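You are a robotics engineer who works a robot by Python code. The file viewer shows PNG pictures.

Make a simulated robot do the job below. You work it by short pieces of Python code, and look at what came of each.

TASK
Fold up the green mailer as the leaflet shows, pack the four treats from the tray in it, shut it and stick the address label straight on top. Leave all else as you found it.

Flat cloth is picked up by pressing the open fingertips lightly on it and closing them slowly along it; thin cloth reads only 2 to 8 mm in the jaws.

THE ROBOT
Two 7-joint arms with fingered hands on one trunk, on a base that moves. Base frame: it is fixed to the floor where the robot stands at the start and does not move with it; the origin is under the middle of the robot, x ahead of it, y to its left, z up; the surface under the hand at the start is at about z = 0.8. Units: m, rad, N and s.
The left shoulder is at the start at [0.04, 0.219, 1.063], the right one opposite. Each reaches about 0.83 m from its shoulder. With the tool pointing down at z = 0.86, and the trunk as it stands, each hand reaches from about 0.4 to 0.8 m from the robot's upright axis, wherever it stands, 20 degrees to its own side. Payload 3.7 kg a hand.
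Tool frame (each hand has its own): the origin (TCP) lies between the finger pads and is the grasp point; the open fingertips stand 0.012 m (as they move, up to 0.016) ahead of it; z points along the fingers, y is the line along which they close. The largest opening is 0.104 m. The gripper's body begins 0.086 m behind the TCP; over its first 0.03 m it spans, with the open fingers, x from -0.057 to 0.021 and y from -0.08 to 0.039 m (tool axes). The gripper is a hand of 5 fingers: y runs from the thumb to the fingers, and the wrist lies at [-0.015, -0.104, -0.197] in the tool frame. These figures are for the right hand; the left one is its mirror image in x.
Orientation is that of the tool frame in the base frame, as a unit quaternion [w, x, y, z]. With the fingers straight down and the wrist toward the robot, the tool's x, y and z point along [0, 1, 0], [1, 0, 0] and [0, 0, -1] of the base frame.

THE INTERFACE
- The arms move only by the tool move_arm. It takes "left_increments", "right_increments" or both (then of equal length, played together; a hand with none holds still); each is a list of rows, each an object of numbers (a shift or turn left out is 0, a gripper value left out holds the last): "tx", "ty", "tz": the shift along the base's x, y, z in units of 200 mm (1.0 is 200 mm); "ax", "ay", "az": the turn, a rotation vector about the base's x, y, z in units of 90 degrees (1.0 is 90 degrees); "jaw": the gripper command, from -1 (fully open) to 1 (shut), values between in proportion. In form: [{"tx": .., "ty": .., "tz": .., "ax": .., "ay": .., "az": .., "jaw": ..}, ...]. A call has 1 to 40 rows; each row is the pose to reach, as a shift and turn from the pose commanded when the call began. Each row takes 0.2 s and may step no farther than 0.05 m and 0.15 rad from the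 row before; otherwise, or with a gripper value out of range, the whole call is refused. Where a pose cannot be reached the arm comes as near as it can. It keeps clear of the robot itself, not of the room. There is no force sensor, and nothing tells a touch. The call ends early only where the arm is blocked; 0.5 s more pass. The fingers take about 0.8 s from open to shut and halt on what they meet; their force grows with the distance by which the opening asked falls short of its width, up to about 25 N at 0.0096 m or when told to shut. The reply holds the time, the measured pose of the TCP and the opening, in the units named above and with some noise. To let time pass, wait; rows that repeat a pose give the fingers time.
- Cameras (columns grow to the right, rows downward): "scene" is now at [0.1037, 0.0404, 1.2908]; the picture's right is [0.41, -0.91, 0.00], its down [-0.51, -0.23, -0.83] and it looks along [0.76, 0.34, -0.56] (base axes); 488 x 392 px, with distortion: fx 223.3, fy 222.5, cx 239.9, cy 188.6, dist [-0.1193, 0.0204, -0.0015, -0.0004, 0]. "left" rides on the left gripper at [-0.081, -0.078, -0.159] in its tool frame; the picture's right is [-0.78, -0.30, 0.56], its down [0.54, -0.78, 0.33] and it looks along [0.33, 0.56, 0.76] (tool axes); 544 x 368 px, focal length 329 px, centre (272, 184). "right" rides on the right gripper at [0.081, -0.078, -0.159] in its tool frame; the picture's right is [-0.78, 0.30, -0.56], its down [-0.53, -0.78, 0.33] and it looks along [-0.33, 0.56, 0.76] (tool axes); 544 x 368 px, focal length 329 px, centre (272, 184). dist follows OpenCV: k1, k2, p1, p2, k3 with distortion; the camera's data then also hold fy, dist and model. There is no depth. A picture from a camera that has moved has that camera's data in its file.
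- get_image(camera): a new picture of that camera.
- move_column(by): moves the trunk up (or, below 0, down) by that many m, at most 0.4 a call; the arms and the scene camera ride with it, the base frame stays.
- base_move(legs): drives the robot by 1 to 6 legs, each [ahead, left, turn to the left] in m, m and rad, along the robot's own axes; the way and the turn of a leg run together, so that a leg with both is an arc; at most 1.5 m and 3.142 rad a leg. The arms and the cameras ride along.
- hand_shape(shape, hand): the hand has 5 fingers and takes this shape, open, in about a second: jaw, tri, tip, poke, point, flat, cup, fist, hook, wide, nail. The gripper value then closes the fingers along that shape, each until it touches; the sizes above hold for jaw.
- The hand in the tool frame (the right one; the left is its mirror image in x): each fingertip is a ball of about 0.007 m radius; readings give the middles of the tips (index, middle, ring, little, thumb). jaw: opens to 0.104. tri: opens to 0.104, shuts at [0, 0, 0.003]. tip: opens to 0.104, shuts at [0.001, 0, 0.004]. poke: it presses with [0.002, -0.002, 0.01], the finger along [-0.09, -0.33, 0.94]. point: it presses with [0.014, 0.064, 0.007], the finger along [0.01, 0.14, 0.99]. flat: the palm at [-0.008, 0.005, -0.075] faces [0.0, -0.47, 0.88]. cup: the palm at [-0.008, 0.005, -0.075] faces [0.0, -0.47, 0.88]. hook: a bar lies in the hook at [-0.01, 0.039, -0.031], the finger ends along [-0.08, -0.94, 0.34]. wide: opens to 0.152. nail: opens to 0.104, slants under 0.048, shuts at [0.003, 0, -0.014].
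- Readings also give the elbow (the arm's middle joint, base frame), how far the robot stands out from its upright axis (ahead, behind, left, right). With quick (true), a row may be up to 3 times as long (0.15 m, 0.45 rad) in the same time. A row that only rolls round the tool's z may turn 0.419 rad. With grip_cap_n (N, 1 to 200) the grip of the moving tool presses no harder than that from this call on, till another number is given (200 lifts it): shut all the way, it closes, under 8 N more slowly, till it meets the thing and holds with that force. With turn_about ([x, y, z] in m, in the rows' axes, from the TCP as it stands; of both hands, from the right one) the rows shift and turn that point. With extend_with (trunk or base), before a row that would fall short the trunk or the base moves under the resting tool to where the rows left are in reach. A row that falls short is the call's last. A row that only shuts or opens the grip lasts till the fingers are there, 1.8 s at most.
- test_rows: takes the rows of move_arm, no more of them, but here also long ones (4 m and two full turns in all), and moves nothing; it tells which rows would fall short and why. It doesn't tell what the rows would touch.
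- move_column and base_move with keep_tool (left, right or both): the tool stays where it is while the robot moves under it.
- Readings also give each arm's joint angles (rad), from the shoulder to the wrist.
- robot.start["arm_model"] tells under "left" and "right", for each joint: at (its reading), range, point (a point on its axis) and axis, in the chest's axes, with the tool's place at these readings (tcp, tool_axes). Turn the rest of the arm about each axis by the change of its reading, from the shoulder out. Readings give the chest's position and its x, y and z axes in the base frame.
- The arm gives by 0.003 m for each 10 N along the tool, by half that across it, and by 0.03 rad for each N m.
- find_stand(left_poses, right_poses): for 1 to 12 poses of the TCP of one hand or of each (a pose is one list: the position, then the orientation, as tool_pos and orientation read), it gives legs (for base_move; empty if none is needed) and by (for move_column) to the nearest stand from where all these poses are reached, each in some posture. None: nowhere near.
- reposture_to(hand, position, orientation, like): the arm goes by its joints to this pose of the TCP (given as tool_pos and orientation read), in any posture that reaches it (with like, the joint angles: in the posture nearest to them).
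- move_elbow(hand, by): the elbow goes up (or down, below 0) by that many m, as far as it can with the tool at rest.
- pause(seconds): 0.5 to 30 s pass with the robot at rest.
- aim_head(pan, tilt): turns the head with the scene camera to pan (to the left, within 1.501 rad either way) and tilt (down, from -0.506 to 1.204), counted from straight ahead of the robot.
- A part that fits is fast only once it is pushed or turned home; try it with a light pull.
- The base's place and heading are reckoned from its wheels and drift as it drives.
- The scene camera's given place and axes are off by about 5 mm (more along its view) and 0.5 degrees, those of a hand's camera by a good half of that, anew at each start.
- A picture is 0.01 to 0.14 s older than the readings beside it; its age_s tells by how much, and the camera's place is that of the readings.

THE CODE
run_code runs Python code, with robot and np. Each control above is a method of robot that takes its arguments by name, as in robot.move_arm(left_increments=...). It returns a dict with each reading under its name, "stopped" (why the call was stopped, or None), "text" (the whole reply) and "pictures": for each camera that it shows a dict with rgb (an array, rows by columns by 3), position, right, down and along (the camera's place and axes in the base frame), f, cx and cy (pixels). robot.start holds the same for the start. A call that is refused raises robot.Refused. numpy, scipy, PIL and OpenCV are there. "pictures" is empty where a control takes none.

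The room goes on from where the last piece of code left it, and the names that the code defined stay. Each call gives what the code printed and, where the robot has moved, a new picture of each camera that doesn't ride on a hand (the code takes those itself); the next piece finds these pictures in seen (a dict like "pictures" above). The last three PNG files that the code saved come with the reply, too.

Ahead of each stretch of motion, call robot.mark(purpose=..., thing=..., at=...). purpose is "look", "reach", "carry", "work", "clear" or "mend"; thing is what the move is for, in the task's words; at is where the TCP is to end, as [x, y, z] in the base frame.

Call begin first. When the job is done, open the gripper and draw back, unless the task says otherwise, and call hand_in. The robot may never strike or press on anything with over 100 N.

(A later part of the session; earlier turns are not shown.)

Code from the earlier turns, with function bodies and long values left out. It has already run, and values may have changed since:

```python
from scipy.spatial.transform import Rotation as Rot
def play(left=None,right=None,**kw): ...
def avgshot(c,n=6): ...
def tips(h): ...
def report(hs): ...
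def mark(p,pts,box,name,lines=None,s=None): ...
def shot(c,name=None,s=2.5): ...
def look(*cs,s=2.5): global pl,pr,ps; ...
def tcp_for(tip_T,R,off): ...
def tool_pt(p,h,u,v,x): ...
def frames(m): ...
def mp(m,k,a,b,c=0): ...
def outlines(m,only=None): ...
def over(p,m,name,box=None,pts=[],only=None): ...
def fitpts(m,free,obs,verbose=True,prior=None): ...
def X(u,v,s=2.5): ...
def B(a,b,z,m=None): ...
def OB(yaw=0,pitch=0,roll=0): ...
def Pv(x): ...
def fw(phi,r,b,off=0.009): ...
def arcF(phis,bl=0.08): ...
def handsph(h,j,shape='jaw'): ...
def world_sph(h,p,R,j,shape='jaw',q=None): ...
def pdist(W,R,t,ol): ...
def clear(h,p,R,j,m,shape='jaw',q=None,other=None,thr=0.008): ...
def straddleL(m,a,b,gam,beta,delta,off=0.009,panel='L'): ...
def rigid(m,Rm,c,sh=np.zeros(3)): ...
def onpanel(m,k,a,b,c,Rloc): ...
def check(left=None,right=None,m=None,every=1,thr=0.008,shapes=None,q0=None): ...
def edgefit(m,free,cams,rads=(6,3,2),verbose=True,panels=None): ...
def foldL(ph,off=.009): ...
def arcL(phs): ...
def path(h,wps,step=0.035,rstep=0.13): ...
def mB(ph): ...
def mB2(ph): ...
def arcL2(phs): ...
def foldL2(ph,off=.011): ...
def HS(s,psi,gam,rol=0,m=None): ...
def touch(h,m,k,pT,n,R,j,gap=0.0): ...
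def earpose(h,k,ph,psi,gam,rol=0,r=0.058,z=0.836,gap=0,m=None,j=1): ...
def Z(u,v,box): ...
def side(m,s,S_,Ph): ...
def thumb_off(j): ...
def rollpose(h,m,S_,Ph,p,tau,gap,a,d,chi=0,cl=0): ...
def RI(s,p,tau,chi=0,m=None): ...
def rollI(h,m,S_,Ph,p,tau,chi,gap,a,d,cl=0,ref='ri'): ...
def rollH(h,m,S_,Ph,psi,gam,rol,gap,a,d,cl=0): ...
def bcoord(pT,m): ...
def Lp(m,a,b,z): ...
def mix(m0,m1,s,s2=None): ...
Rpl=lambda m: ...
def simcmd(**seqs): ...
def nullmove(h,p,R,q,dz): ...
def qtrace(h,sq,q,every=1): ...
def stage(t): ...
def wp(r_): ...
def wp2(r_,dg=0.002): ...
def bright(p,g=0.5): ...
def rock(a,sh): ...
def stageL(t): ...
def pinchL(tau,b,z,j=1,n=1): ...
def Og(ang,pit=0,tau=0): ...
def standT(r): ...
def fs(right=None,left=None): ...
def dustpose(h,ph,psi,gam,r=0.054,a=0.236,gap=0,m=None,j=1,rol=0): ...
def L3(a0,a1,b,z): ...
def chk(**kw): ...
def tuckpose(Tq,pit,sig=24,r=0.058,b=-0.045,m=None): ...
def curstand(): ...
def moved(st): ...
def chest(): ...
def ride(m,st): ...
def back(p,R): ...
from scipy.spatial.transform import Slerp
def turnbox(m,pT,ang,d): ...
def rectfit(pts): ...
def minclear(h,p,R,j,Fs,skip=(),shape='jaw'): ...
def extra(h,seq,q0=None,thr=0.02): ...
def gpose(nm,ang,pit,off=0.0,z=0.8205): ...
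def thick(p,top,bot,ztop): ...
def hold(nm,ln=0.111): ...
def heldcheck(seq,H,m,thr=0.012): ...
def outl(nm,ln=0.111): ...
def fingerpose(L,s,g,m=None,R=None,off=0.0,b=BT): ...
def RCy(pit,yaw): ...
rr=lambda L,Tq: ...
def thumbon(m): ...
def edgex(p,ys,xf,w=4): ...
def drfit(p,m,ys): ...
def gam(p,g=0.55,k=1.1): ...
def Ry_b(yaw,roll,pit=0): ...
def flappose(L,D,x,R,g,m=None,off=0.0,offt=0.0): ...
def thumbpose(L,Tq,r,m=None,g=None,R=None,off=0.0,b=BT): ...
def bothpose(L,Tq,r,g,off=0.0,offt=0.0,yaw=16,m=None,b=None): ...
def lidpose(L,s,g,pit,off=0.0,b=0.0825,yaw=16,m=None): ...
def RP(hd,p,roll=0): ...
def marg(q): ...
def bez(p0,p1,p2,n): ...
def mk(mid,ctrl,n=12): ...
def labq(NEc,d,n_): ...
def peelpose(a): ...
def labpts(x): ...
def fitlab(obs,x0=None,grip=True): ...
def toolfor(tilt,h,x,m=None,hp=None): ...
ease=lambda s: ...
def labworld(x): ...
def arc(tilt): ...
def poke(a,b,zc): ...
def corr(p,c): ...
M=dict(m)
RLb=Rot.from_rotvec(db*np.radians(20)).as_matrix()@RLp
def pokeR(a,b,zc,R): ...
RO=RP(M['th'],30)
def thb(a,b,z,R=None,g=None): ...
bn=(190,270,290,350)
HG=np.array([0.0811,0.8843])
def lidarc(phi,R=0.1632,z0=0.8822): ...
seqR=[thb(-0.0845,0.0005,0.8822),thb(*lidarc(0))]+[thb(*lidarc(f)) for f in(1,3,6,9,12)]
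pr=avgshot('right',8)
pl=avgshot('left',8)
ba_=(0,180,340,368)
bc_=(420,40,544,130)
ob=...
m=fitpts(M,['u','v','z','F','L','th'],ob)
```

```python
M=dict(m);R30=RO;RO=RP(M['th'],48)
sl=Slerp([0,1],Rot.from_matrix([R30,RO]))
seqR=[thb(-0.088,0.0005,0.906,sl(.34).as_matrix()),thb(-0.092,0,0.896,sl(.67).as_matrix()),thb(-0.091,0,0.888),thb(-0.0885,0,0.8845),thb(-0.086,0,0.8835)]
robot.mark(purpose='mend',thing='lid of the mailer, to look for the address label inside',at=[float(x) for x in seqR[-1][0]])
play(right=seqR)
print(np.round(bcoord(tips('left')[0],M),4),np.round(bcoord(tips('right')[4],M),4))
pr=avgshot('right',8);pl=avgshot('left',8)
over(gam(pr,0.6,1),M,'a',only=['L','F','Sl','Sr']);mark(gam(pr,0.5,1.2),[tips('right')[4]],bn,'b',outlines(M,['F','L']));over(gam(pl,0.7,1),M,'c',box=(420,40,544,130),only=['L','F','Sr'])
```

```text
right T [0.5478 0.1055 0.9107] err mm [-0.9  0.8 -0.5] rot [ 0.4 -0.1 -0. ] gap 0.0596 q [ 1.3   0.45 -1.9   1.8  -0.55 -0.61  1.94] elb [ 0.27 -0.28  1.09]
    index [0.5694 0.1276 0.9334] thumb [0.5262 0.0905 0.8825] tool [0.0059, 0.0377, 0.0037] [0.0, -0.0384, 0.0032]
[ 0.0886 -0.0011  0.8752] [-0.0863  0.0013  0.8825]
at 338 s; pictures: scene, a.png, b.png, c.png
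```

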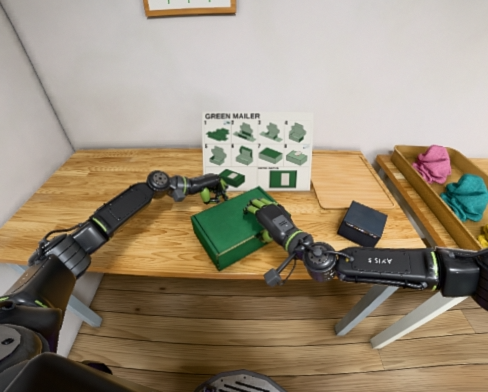

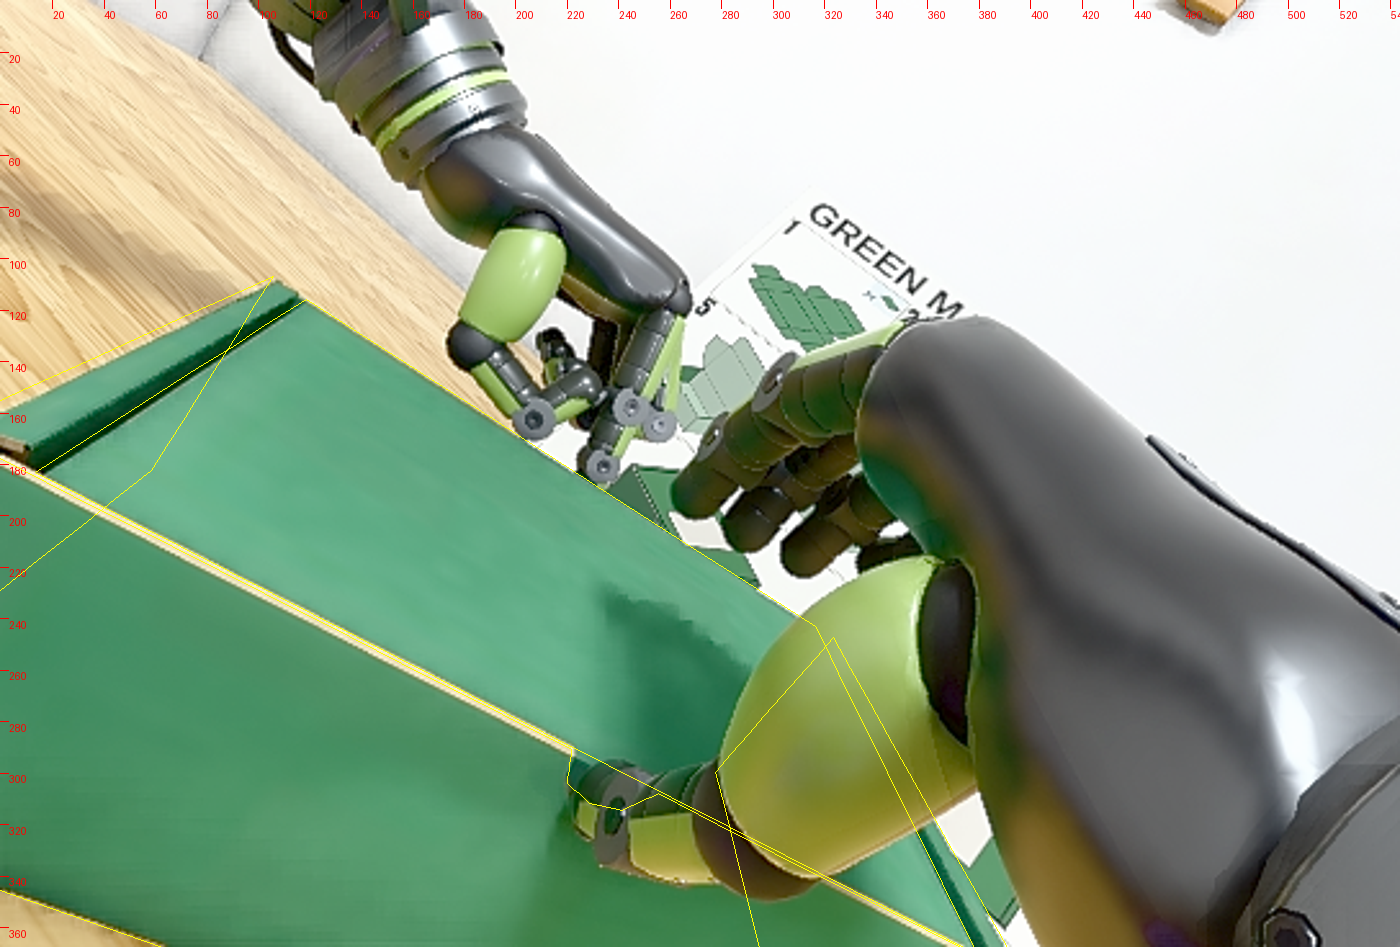

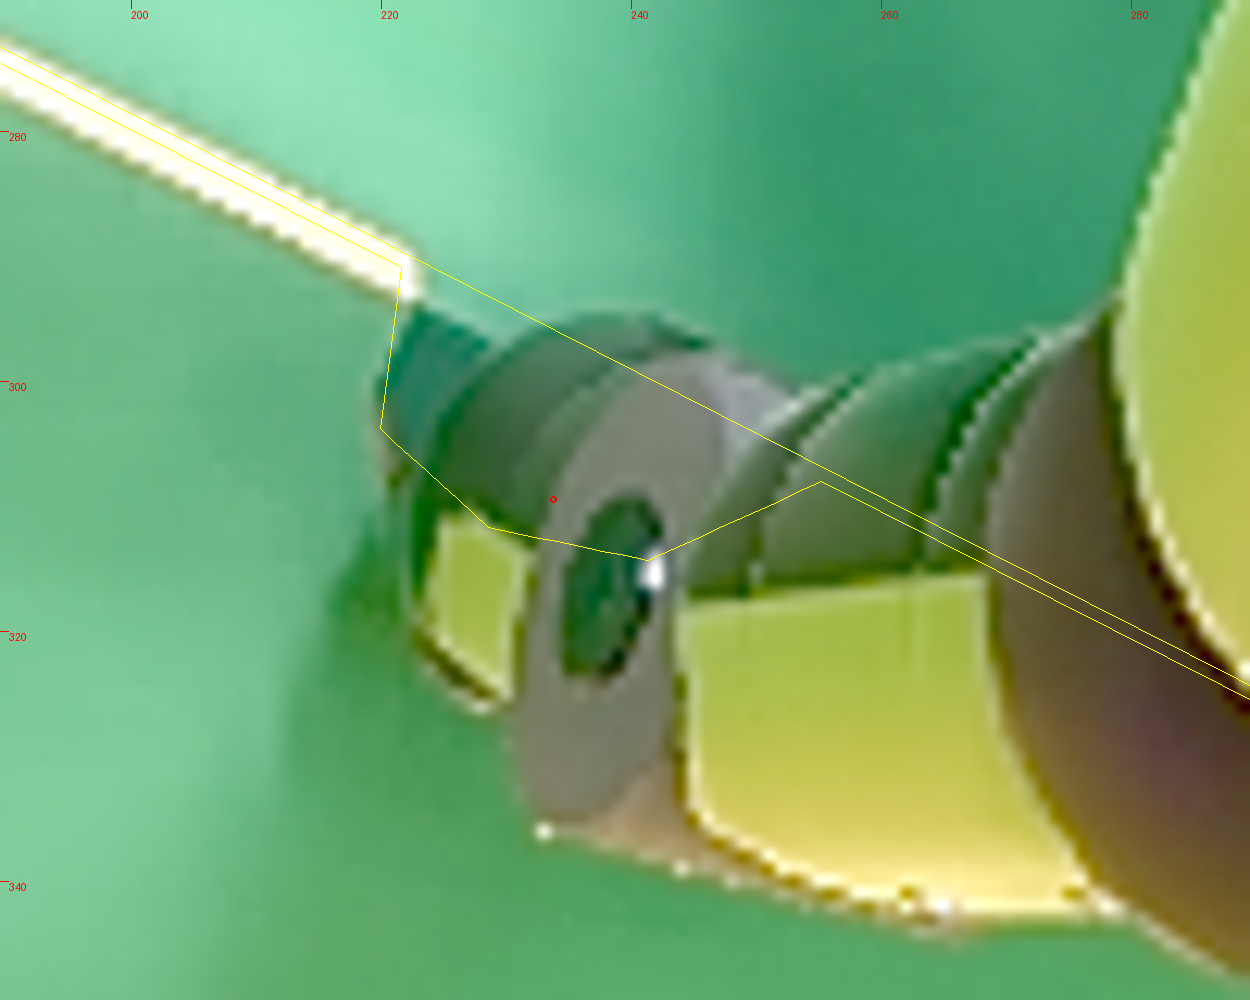

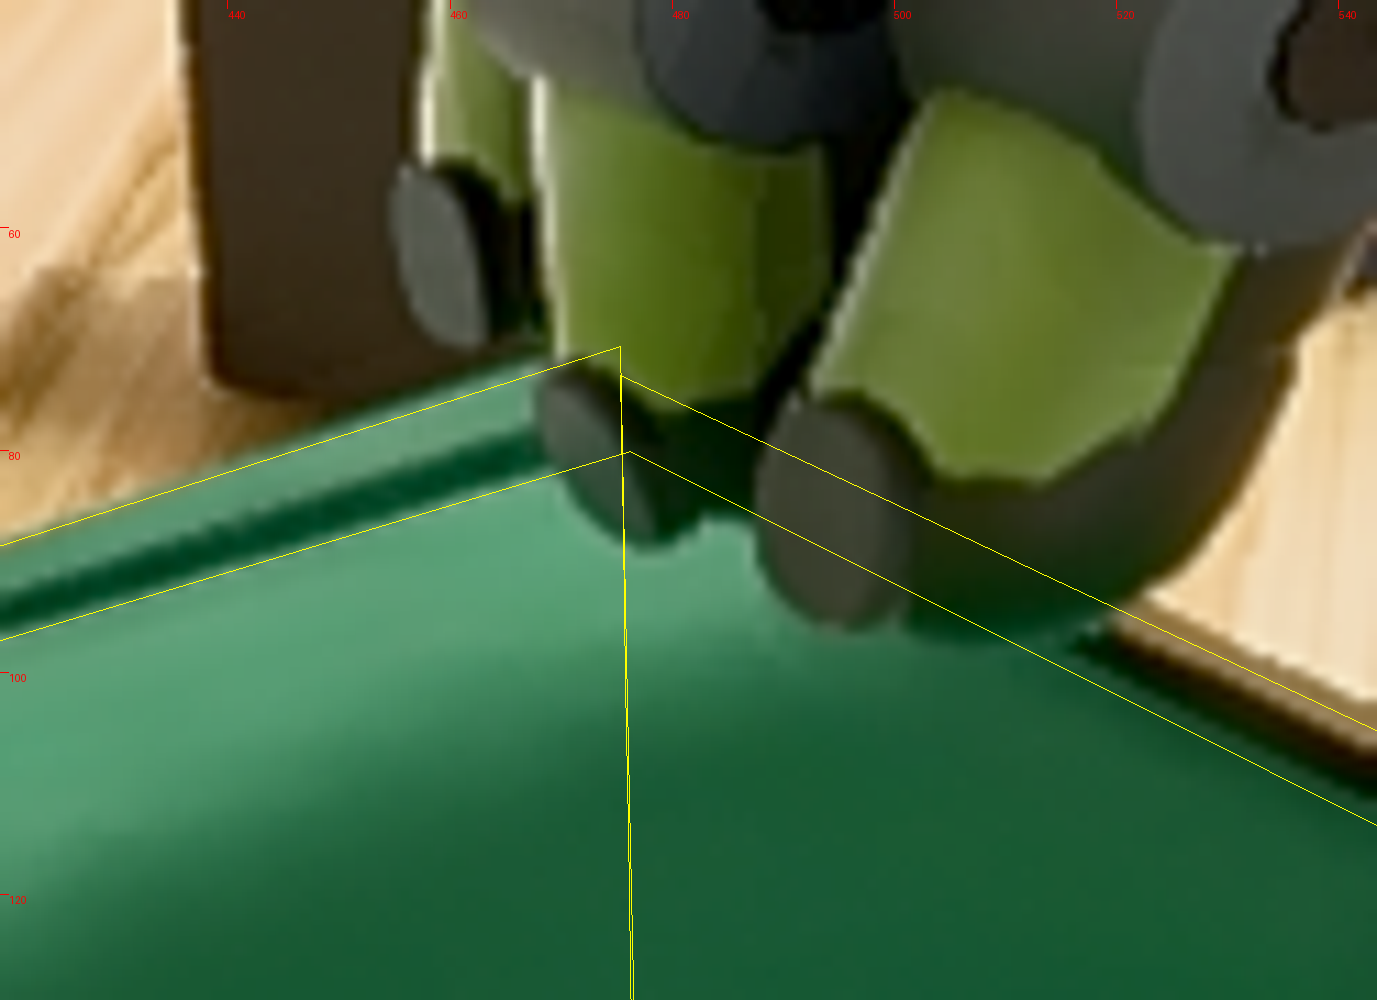

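```python
HG=np.array([0.0811,0.8857])
seqR=[thb(-0.0835,-0.0005,0.8833),thb(-0.0808,-0.0005,0.8833),thb(-0.0803,-0.0005,0.8845),thb(-0.080,-0.0005,0.8865),thb(-0.0798,-0.0005,0.889)]
play(right=seqR);report(['left'])
print(np.round(bcoord(tips('left')[0],M),4),np.round(bcoord(tips('right')[4],M),4))
pr=avgshot('right',8);pl=avgshot('left',8)
over(gam(pr,0.6,1),M,'a',only=['L','F','Sl','Sr']);mark(gam(pr,0.5,1.2),[tips('right')[4]],bn,'b',outlines(M,['F','L']));over(gam(pl,0.7,1),M,'c',only=['L','F','Sr'])
```

```text
right T [0.5534 0.1078 0.9152] err mm [-0.7  0.  -1.5] rot [ 0.2  0.3 -0.2] gap 0.0616 q [ 1.34  0.44 -1.92  1.79 -0.52 -0.62  1.96] elb [ 0.28 -0.27  1.11]
    index [0.5752 0.1299 0.9377] thumb [0.5313 0.0925 0.8869] tool [0.0059, 0.0377, 0.0037] [-0.0001, -0.0389, 0.0031]
left T [0.6723 0.1913 0.8759] err mm [-0.6 -0.  -1.5] rot [ 0.  -0.1  0. ] gap 0.0002 q [ 0.76  0.75 -0.76  1.21  1.98 -0.73 -0.77] elb [0.34 0.49 1.01]
    index [0.6711 0.1882 0.875 ] thumb [0.6644 0.2132 0.911 ] tool [-0.0023, 0.0008, 0.0024] [-0.0063, -0.0034, -0.0415]
[ 0.0884 -0.0014  0.875 ] [-0.081   0.      0.8869]
at 340 s; pictures: scene, a.png, b.png, c.png
```

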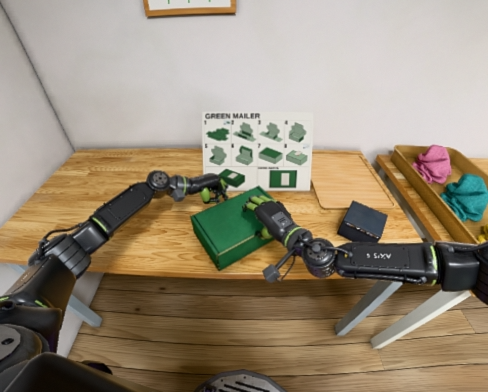

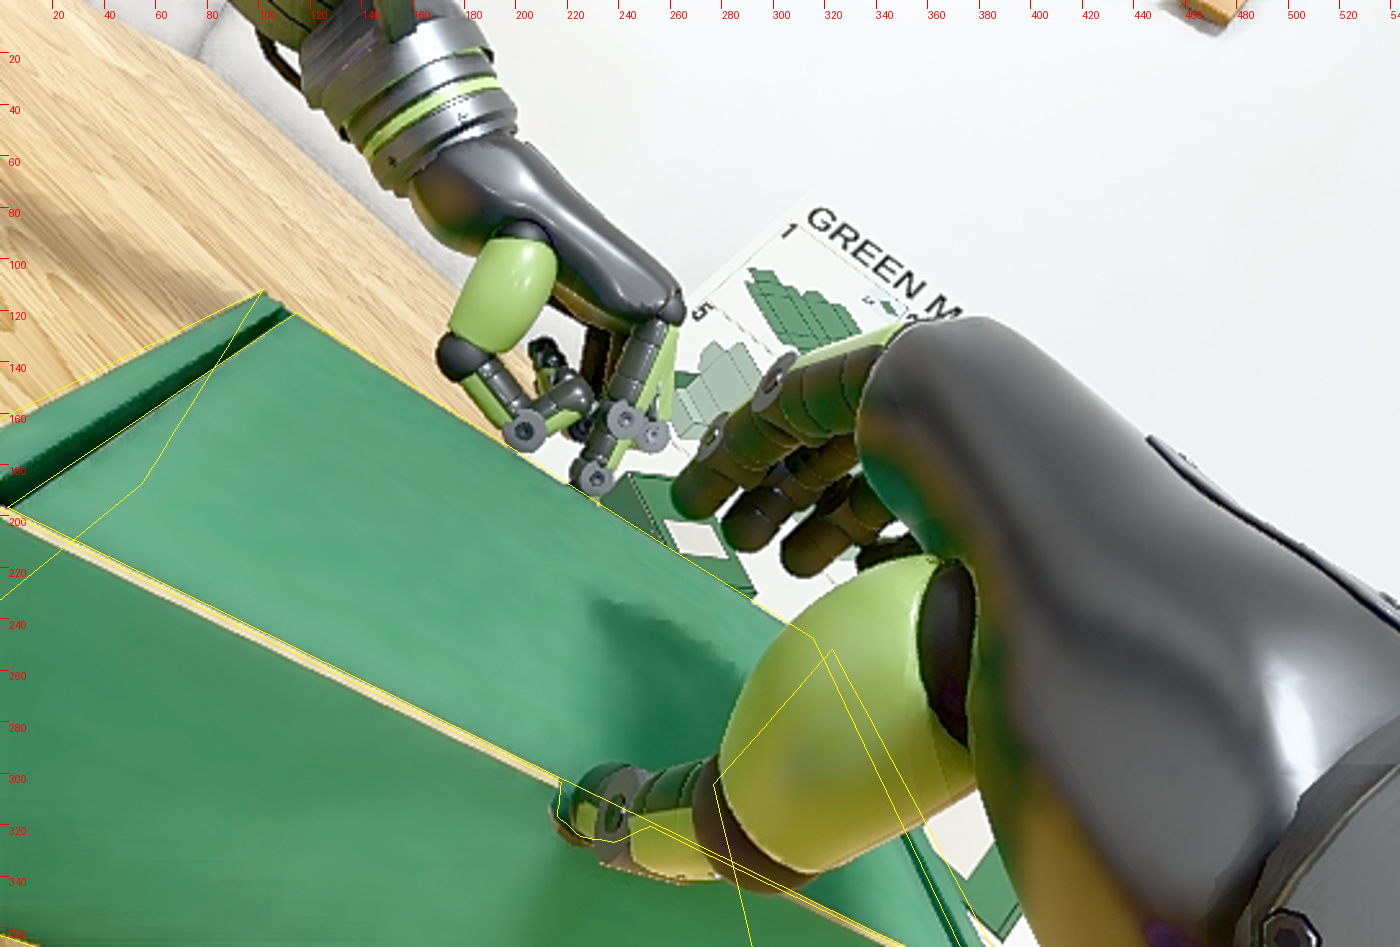

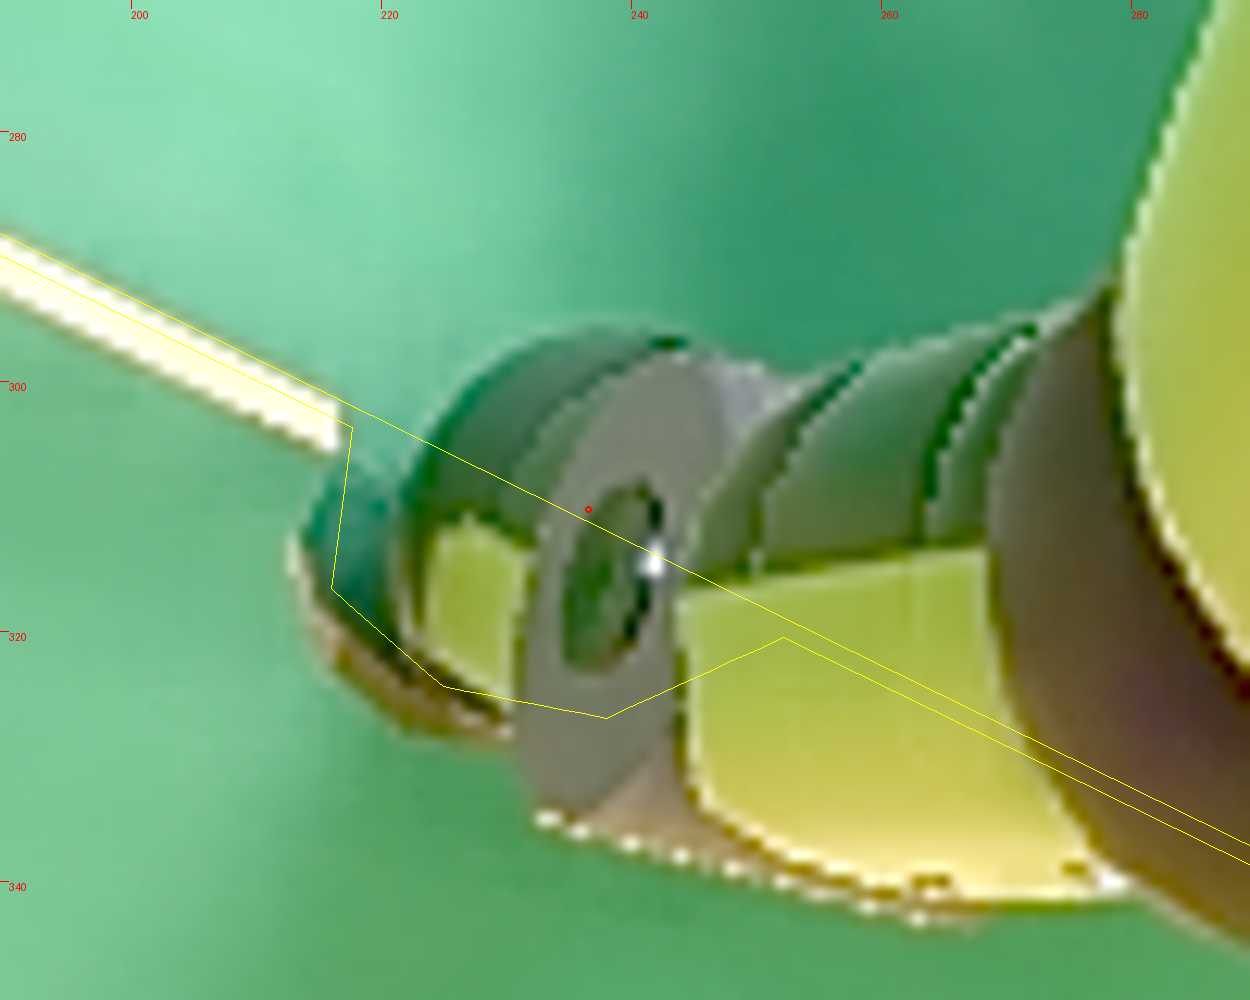

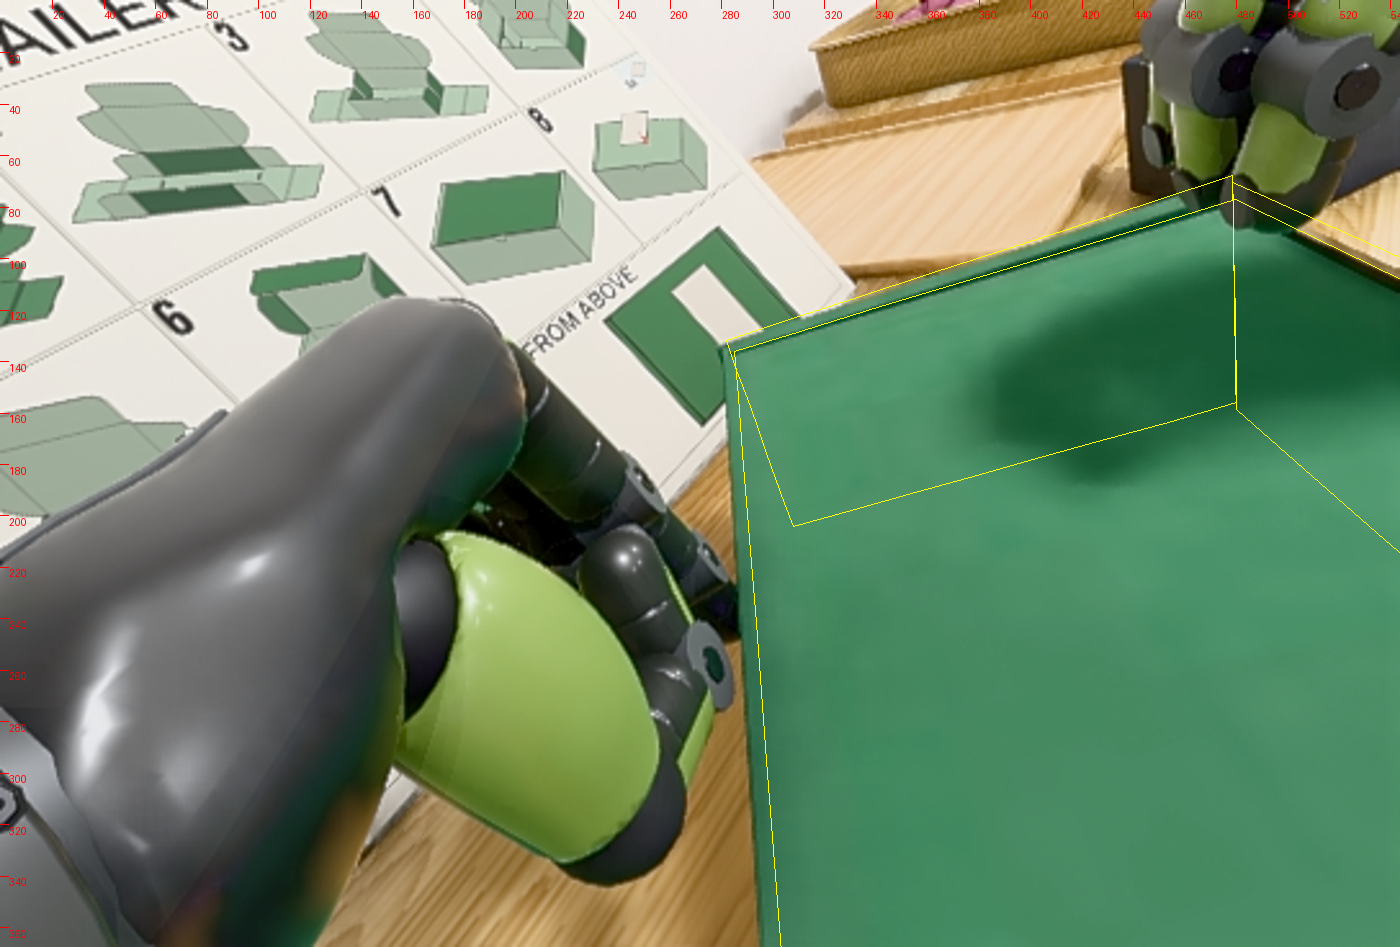

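```python
seqR=[thb(-0.086,0,0.887),thb(-0.0875,0,0.884),thb(-0.086,0,0.8822),thb(-0.082,0,0.8822),thb(-0.0785,0,0.8825)]
seqL=[(pokeR(a,0,0.877,RLb),RLb,-1.0) for a in(0.0905,0.0905,0.0895,0.0885,0.0875)]
play(left=seqL,right=seqR)
print(np.round(bcoord(tips('left')[0],M),4),np.round(bcoord(tips('right')[4],M),4))
pr=avgshot('right',8);pl=avgshot('left',8)
over(gam(pr,0.6,1),M,'a',only=['L','F','Sl','Sr']);mark(gam(pr,0.5,1.2),[tips('right')[4]],bn,'b',outlines(M,['F','L']));over(gam(pl,0.7,1),M,'c',only=['L','F','Sr'])
```

```text
left T [0.6726 0.193  0.8783] err mm [ 0.5  1.3 -0.1] rot [ 0.1 -0.   0.1] gap 0.0002 q [ 0.76  0.75 -0.76  1.21  1.98 -0.73 -0.77] elb [0.34 0.49 1.01]
    index [0.6714 0.1899 0.8774] thumb [0.6647 0.2149 0.9134] tool [-0.0023, 0.0008, 0.0024] [-0.0063, -0.0034, -0.0415]
right T [0.5514 0.1079 0.9112] err mm [-3.4 -1.1  1. ] rot [ 0.   0.2 -0.2] gap 0.0627 q [ 1.32  0.43 -1.91  1.78 -0.53 -0.61  1.95] elb [ 0.27 -0.27  1.1 ]
    index [0.5733 0.1301 0.9336] thumb [0.528  0.0917 0.8816] tool [0.0059, 0.0377, 0.0037] [-0.0001, -0.041, 0.003]
[ 0.0896 -0.0002  0.8774] [-0.0842  0.0012  0.8816]
at 341 s; pictures: scene, a.png, b.png, c.png
```

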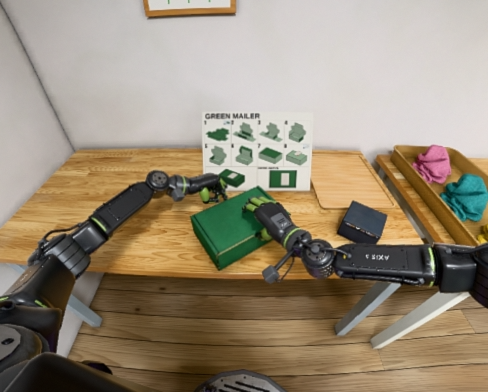

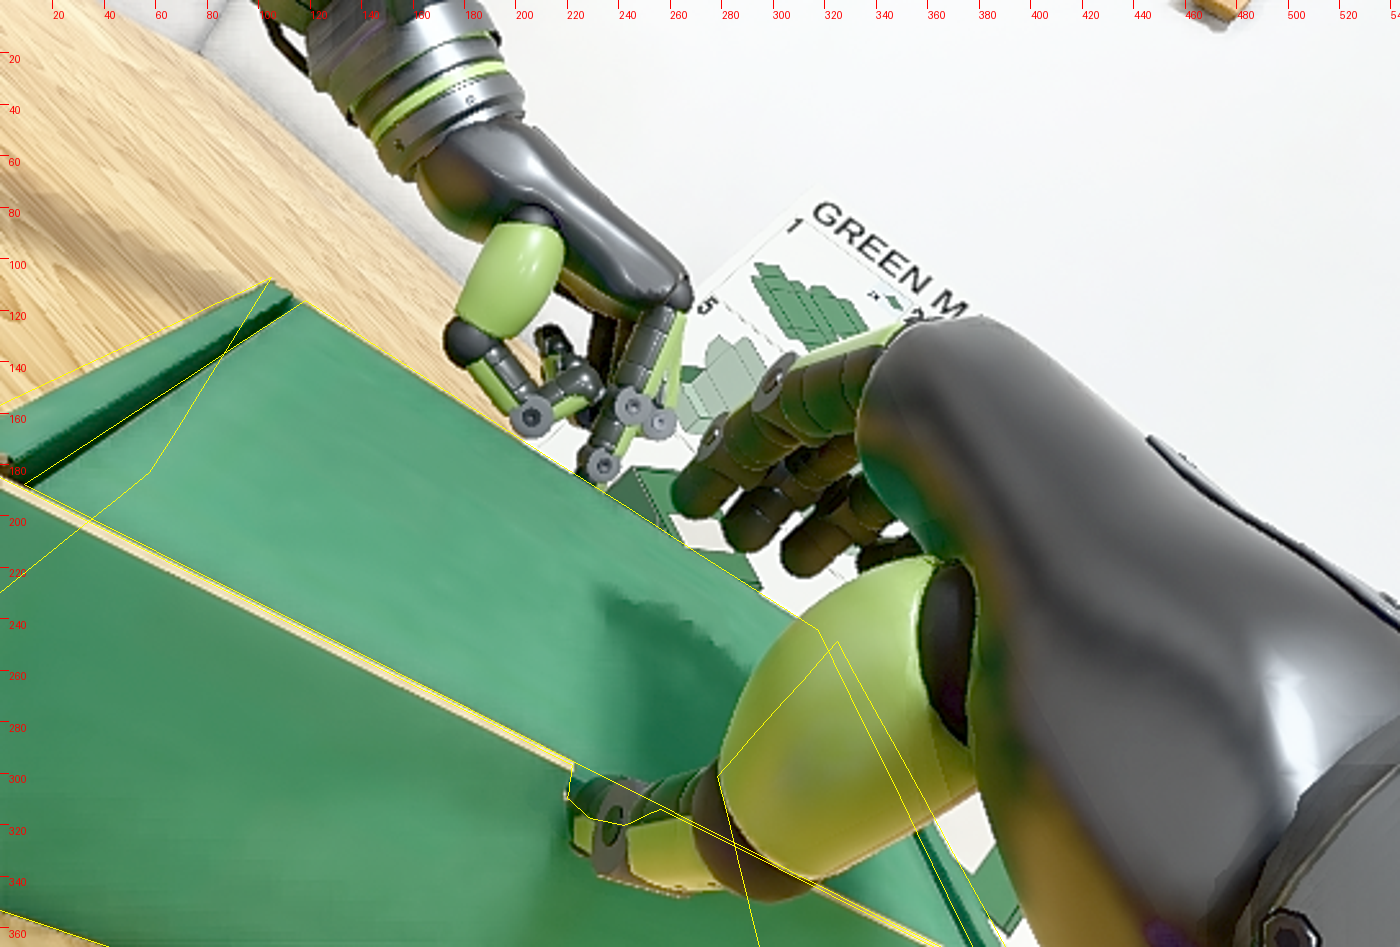

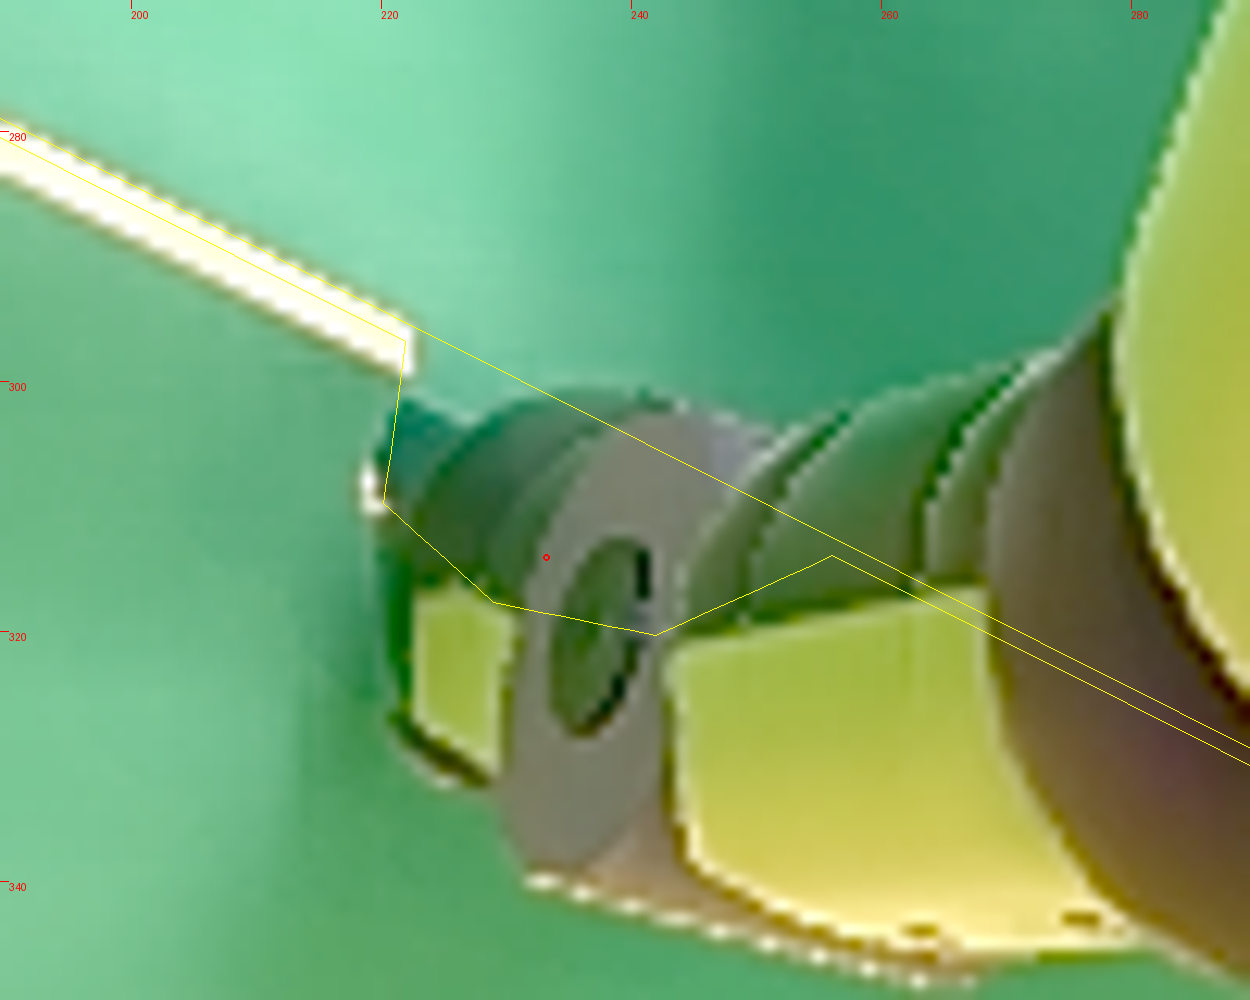

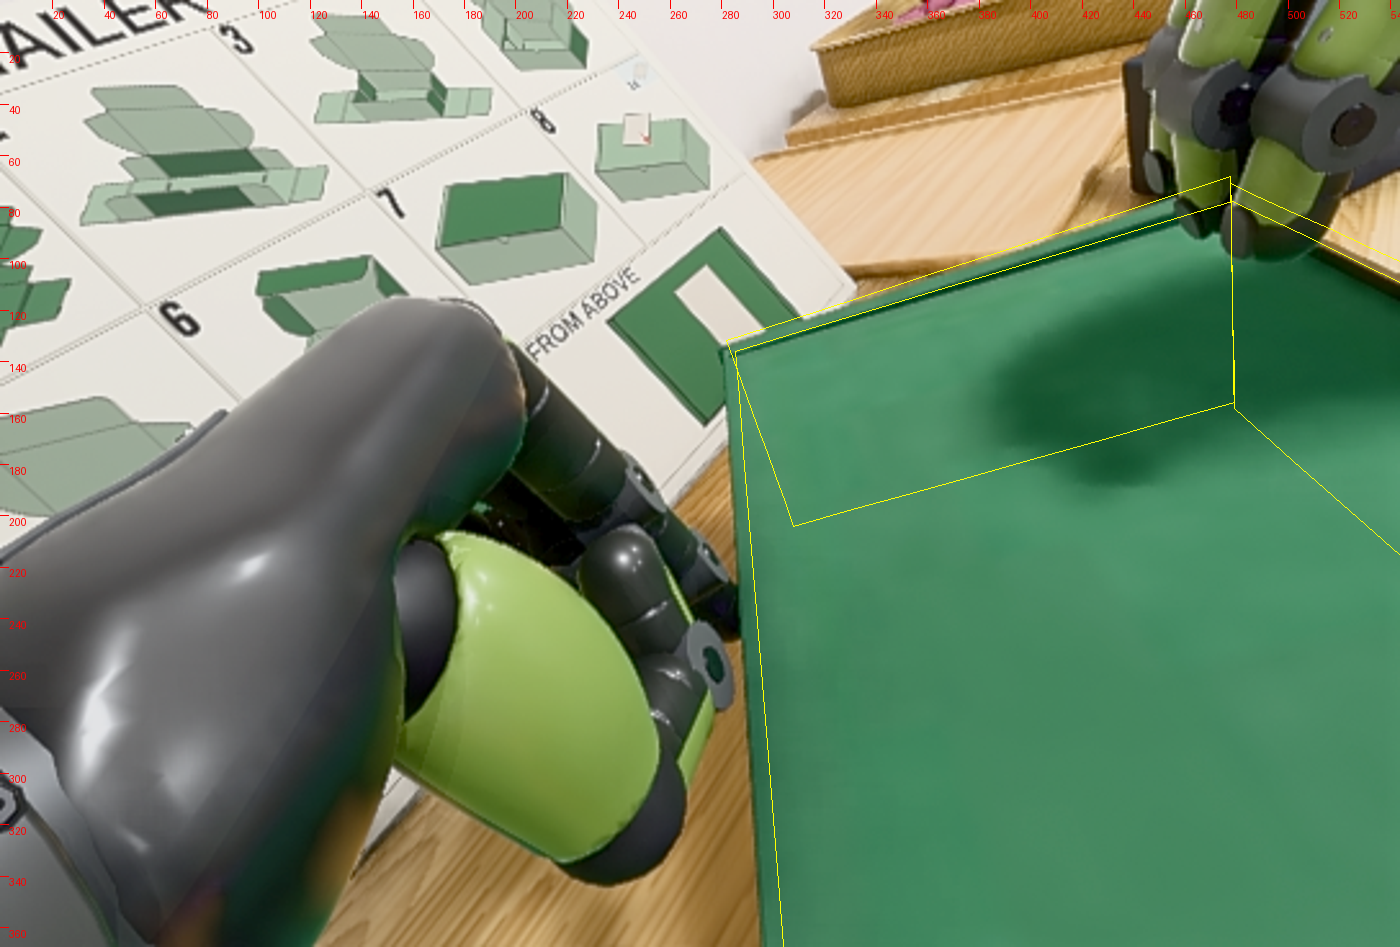

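```python
seqR=[thb(-0.0785,0,z) for z in(0.8845,0.887,0.8895,0.892)]+[thb(-0.0783,0,0.895)]
play(right=seqR);report(['left'])
print(np.round(bcoord(tips('left')[0],M),4),np.round(bcoord(tips('right')[4],M),4))
pr=avgshot('right',8);pl=avgshot('left',8)
over(gam(pr,0.6,1),M,'a',only=['L','F','Sl','Sr']);mark(gam(pr,0.5,1.2),[tips('right')[4]],bn,'b',outlines(M,['F','L']));over(gam(pl,0.7,1),M,'c',only=['L','F','Sr'])
```

```text
right T [0.5542 0.1085 0.9216] err mm [-0.8 -0.6 -1.1] rot [ 0.1 -0.1 -0.1] gap 0.0573 q [ 1.35  0.43 -1.9   1.79 -0.5  -0.61  1.93] elb [ 0.28 -0.27  1.11]
    index [0.5759 0.1307 0.9442] thumb [0.5349 0.0943 0.8961] tool [0.0059, 0.0377, 0.0037] [-0.0006, -0.0349, 0.0028]
left T [0.6721 0.192  0.8768] err mm [-0.   0.3 -1.6] rot [ 0.  0. -0.] gap 0.0002 q [ 0.76  0.75 -0.76  1.22  1.98 -0.73 -0.77] elb [0.34 0.49 1.01]
    index [0.6703 0.1895 0.874 ] thumb [0.6643 0.2139 0.9119] tool [-0.0018, -0.0008, 0.0037] [-0.0063, -0.0034, -0.0415]
[0.0885 0.0001 0.874 ] [-0.0771 -0.0006  0.8961]
at 343 s; pictures: scene, a.png, b.png, c.png
```

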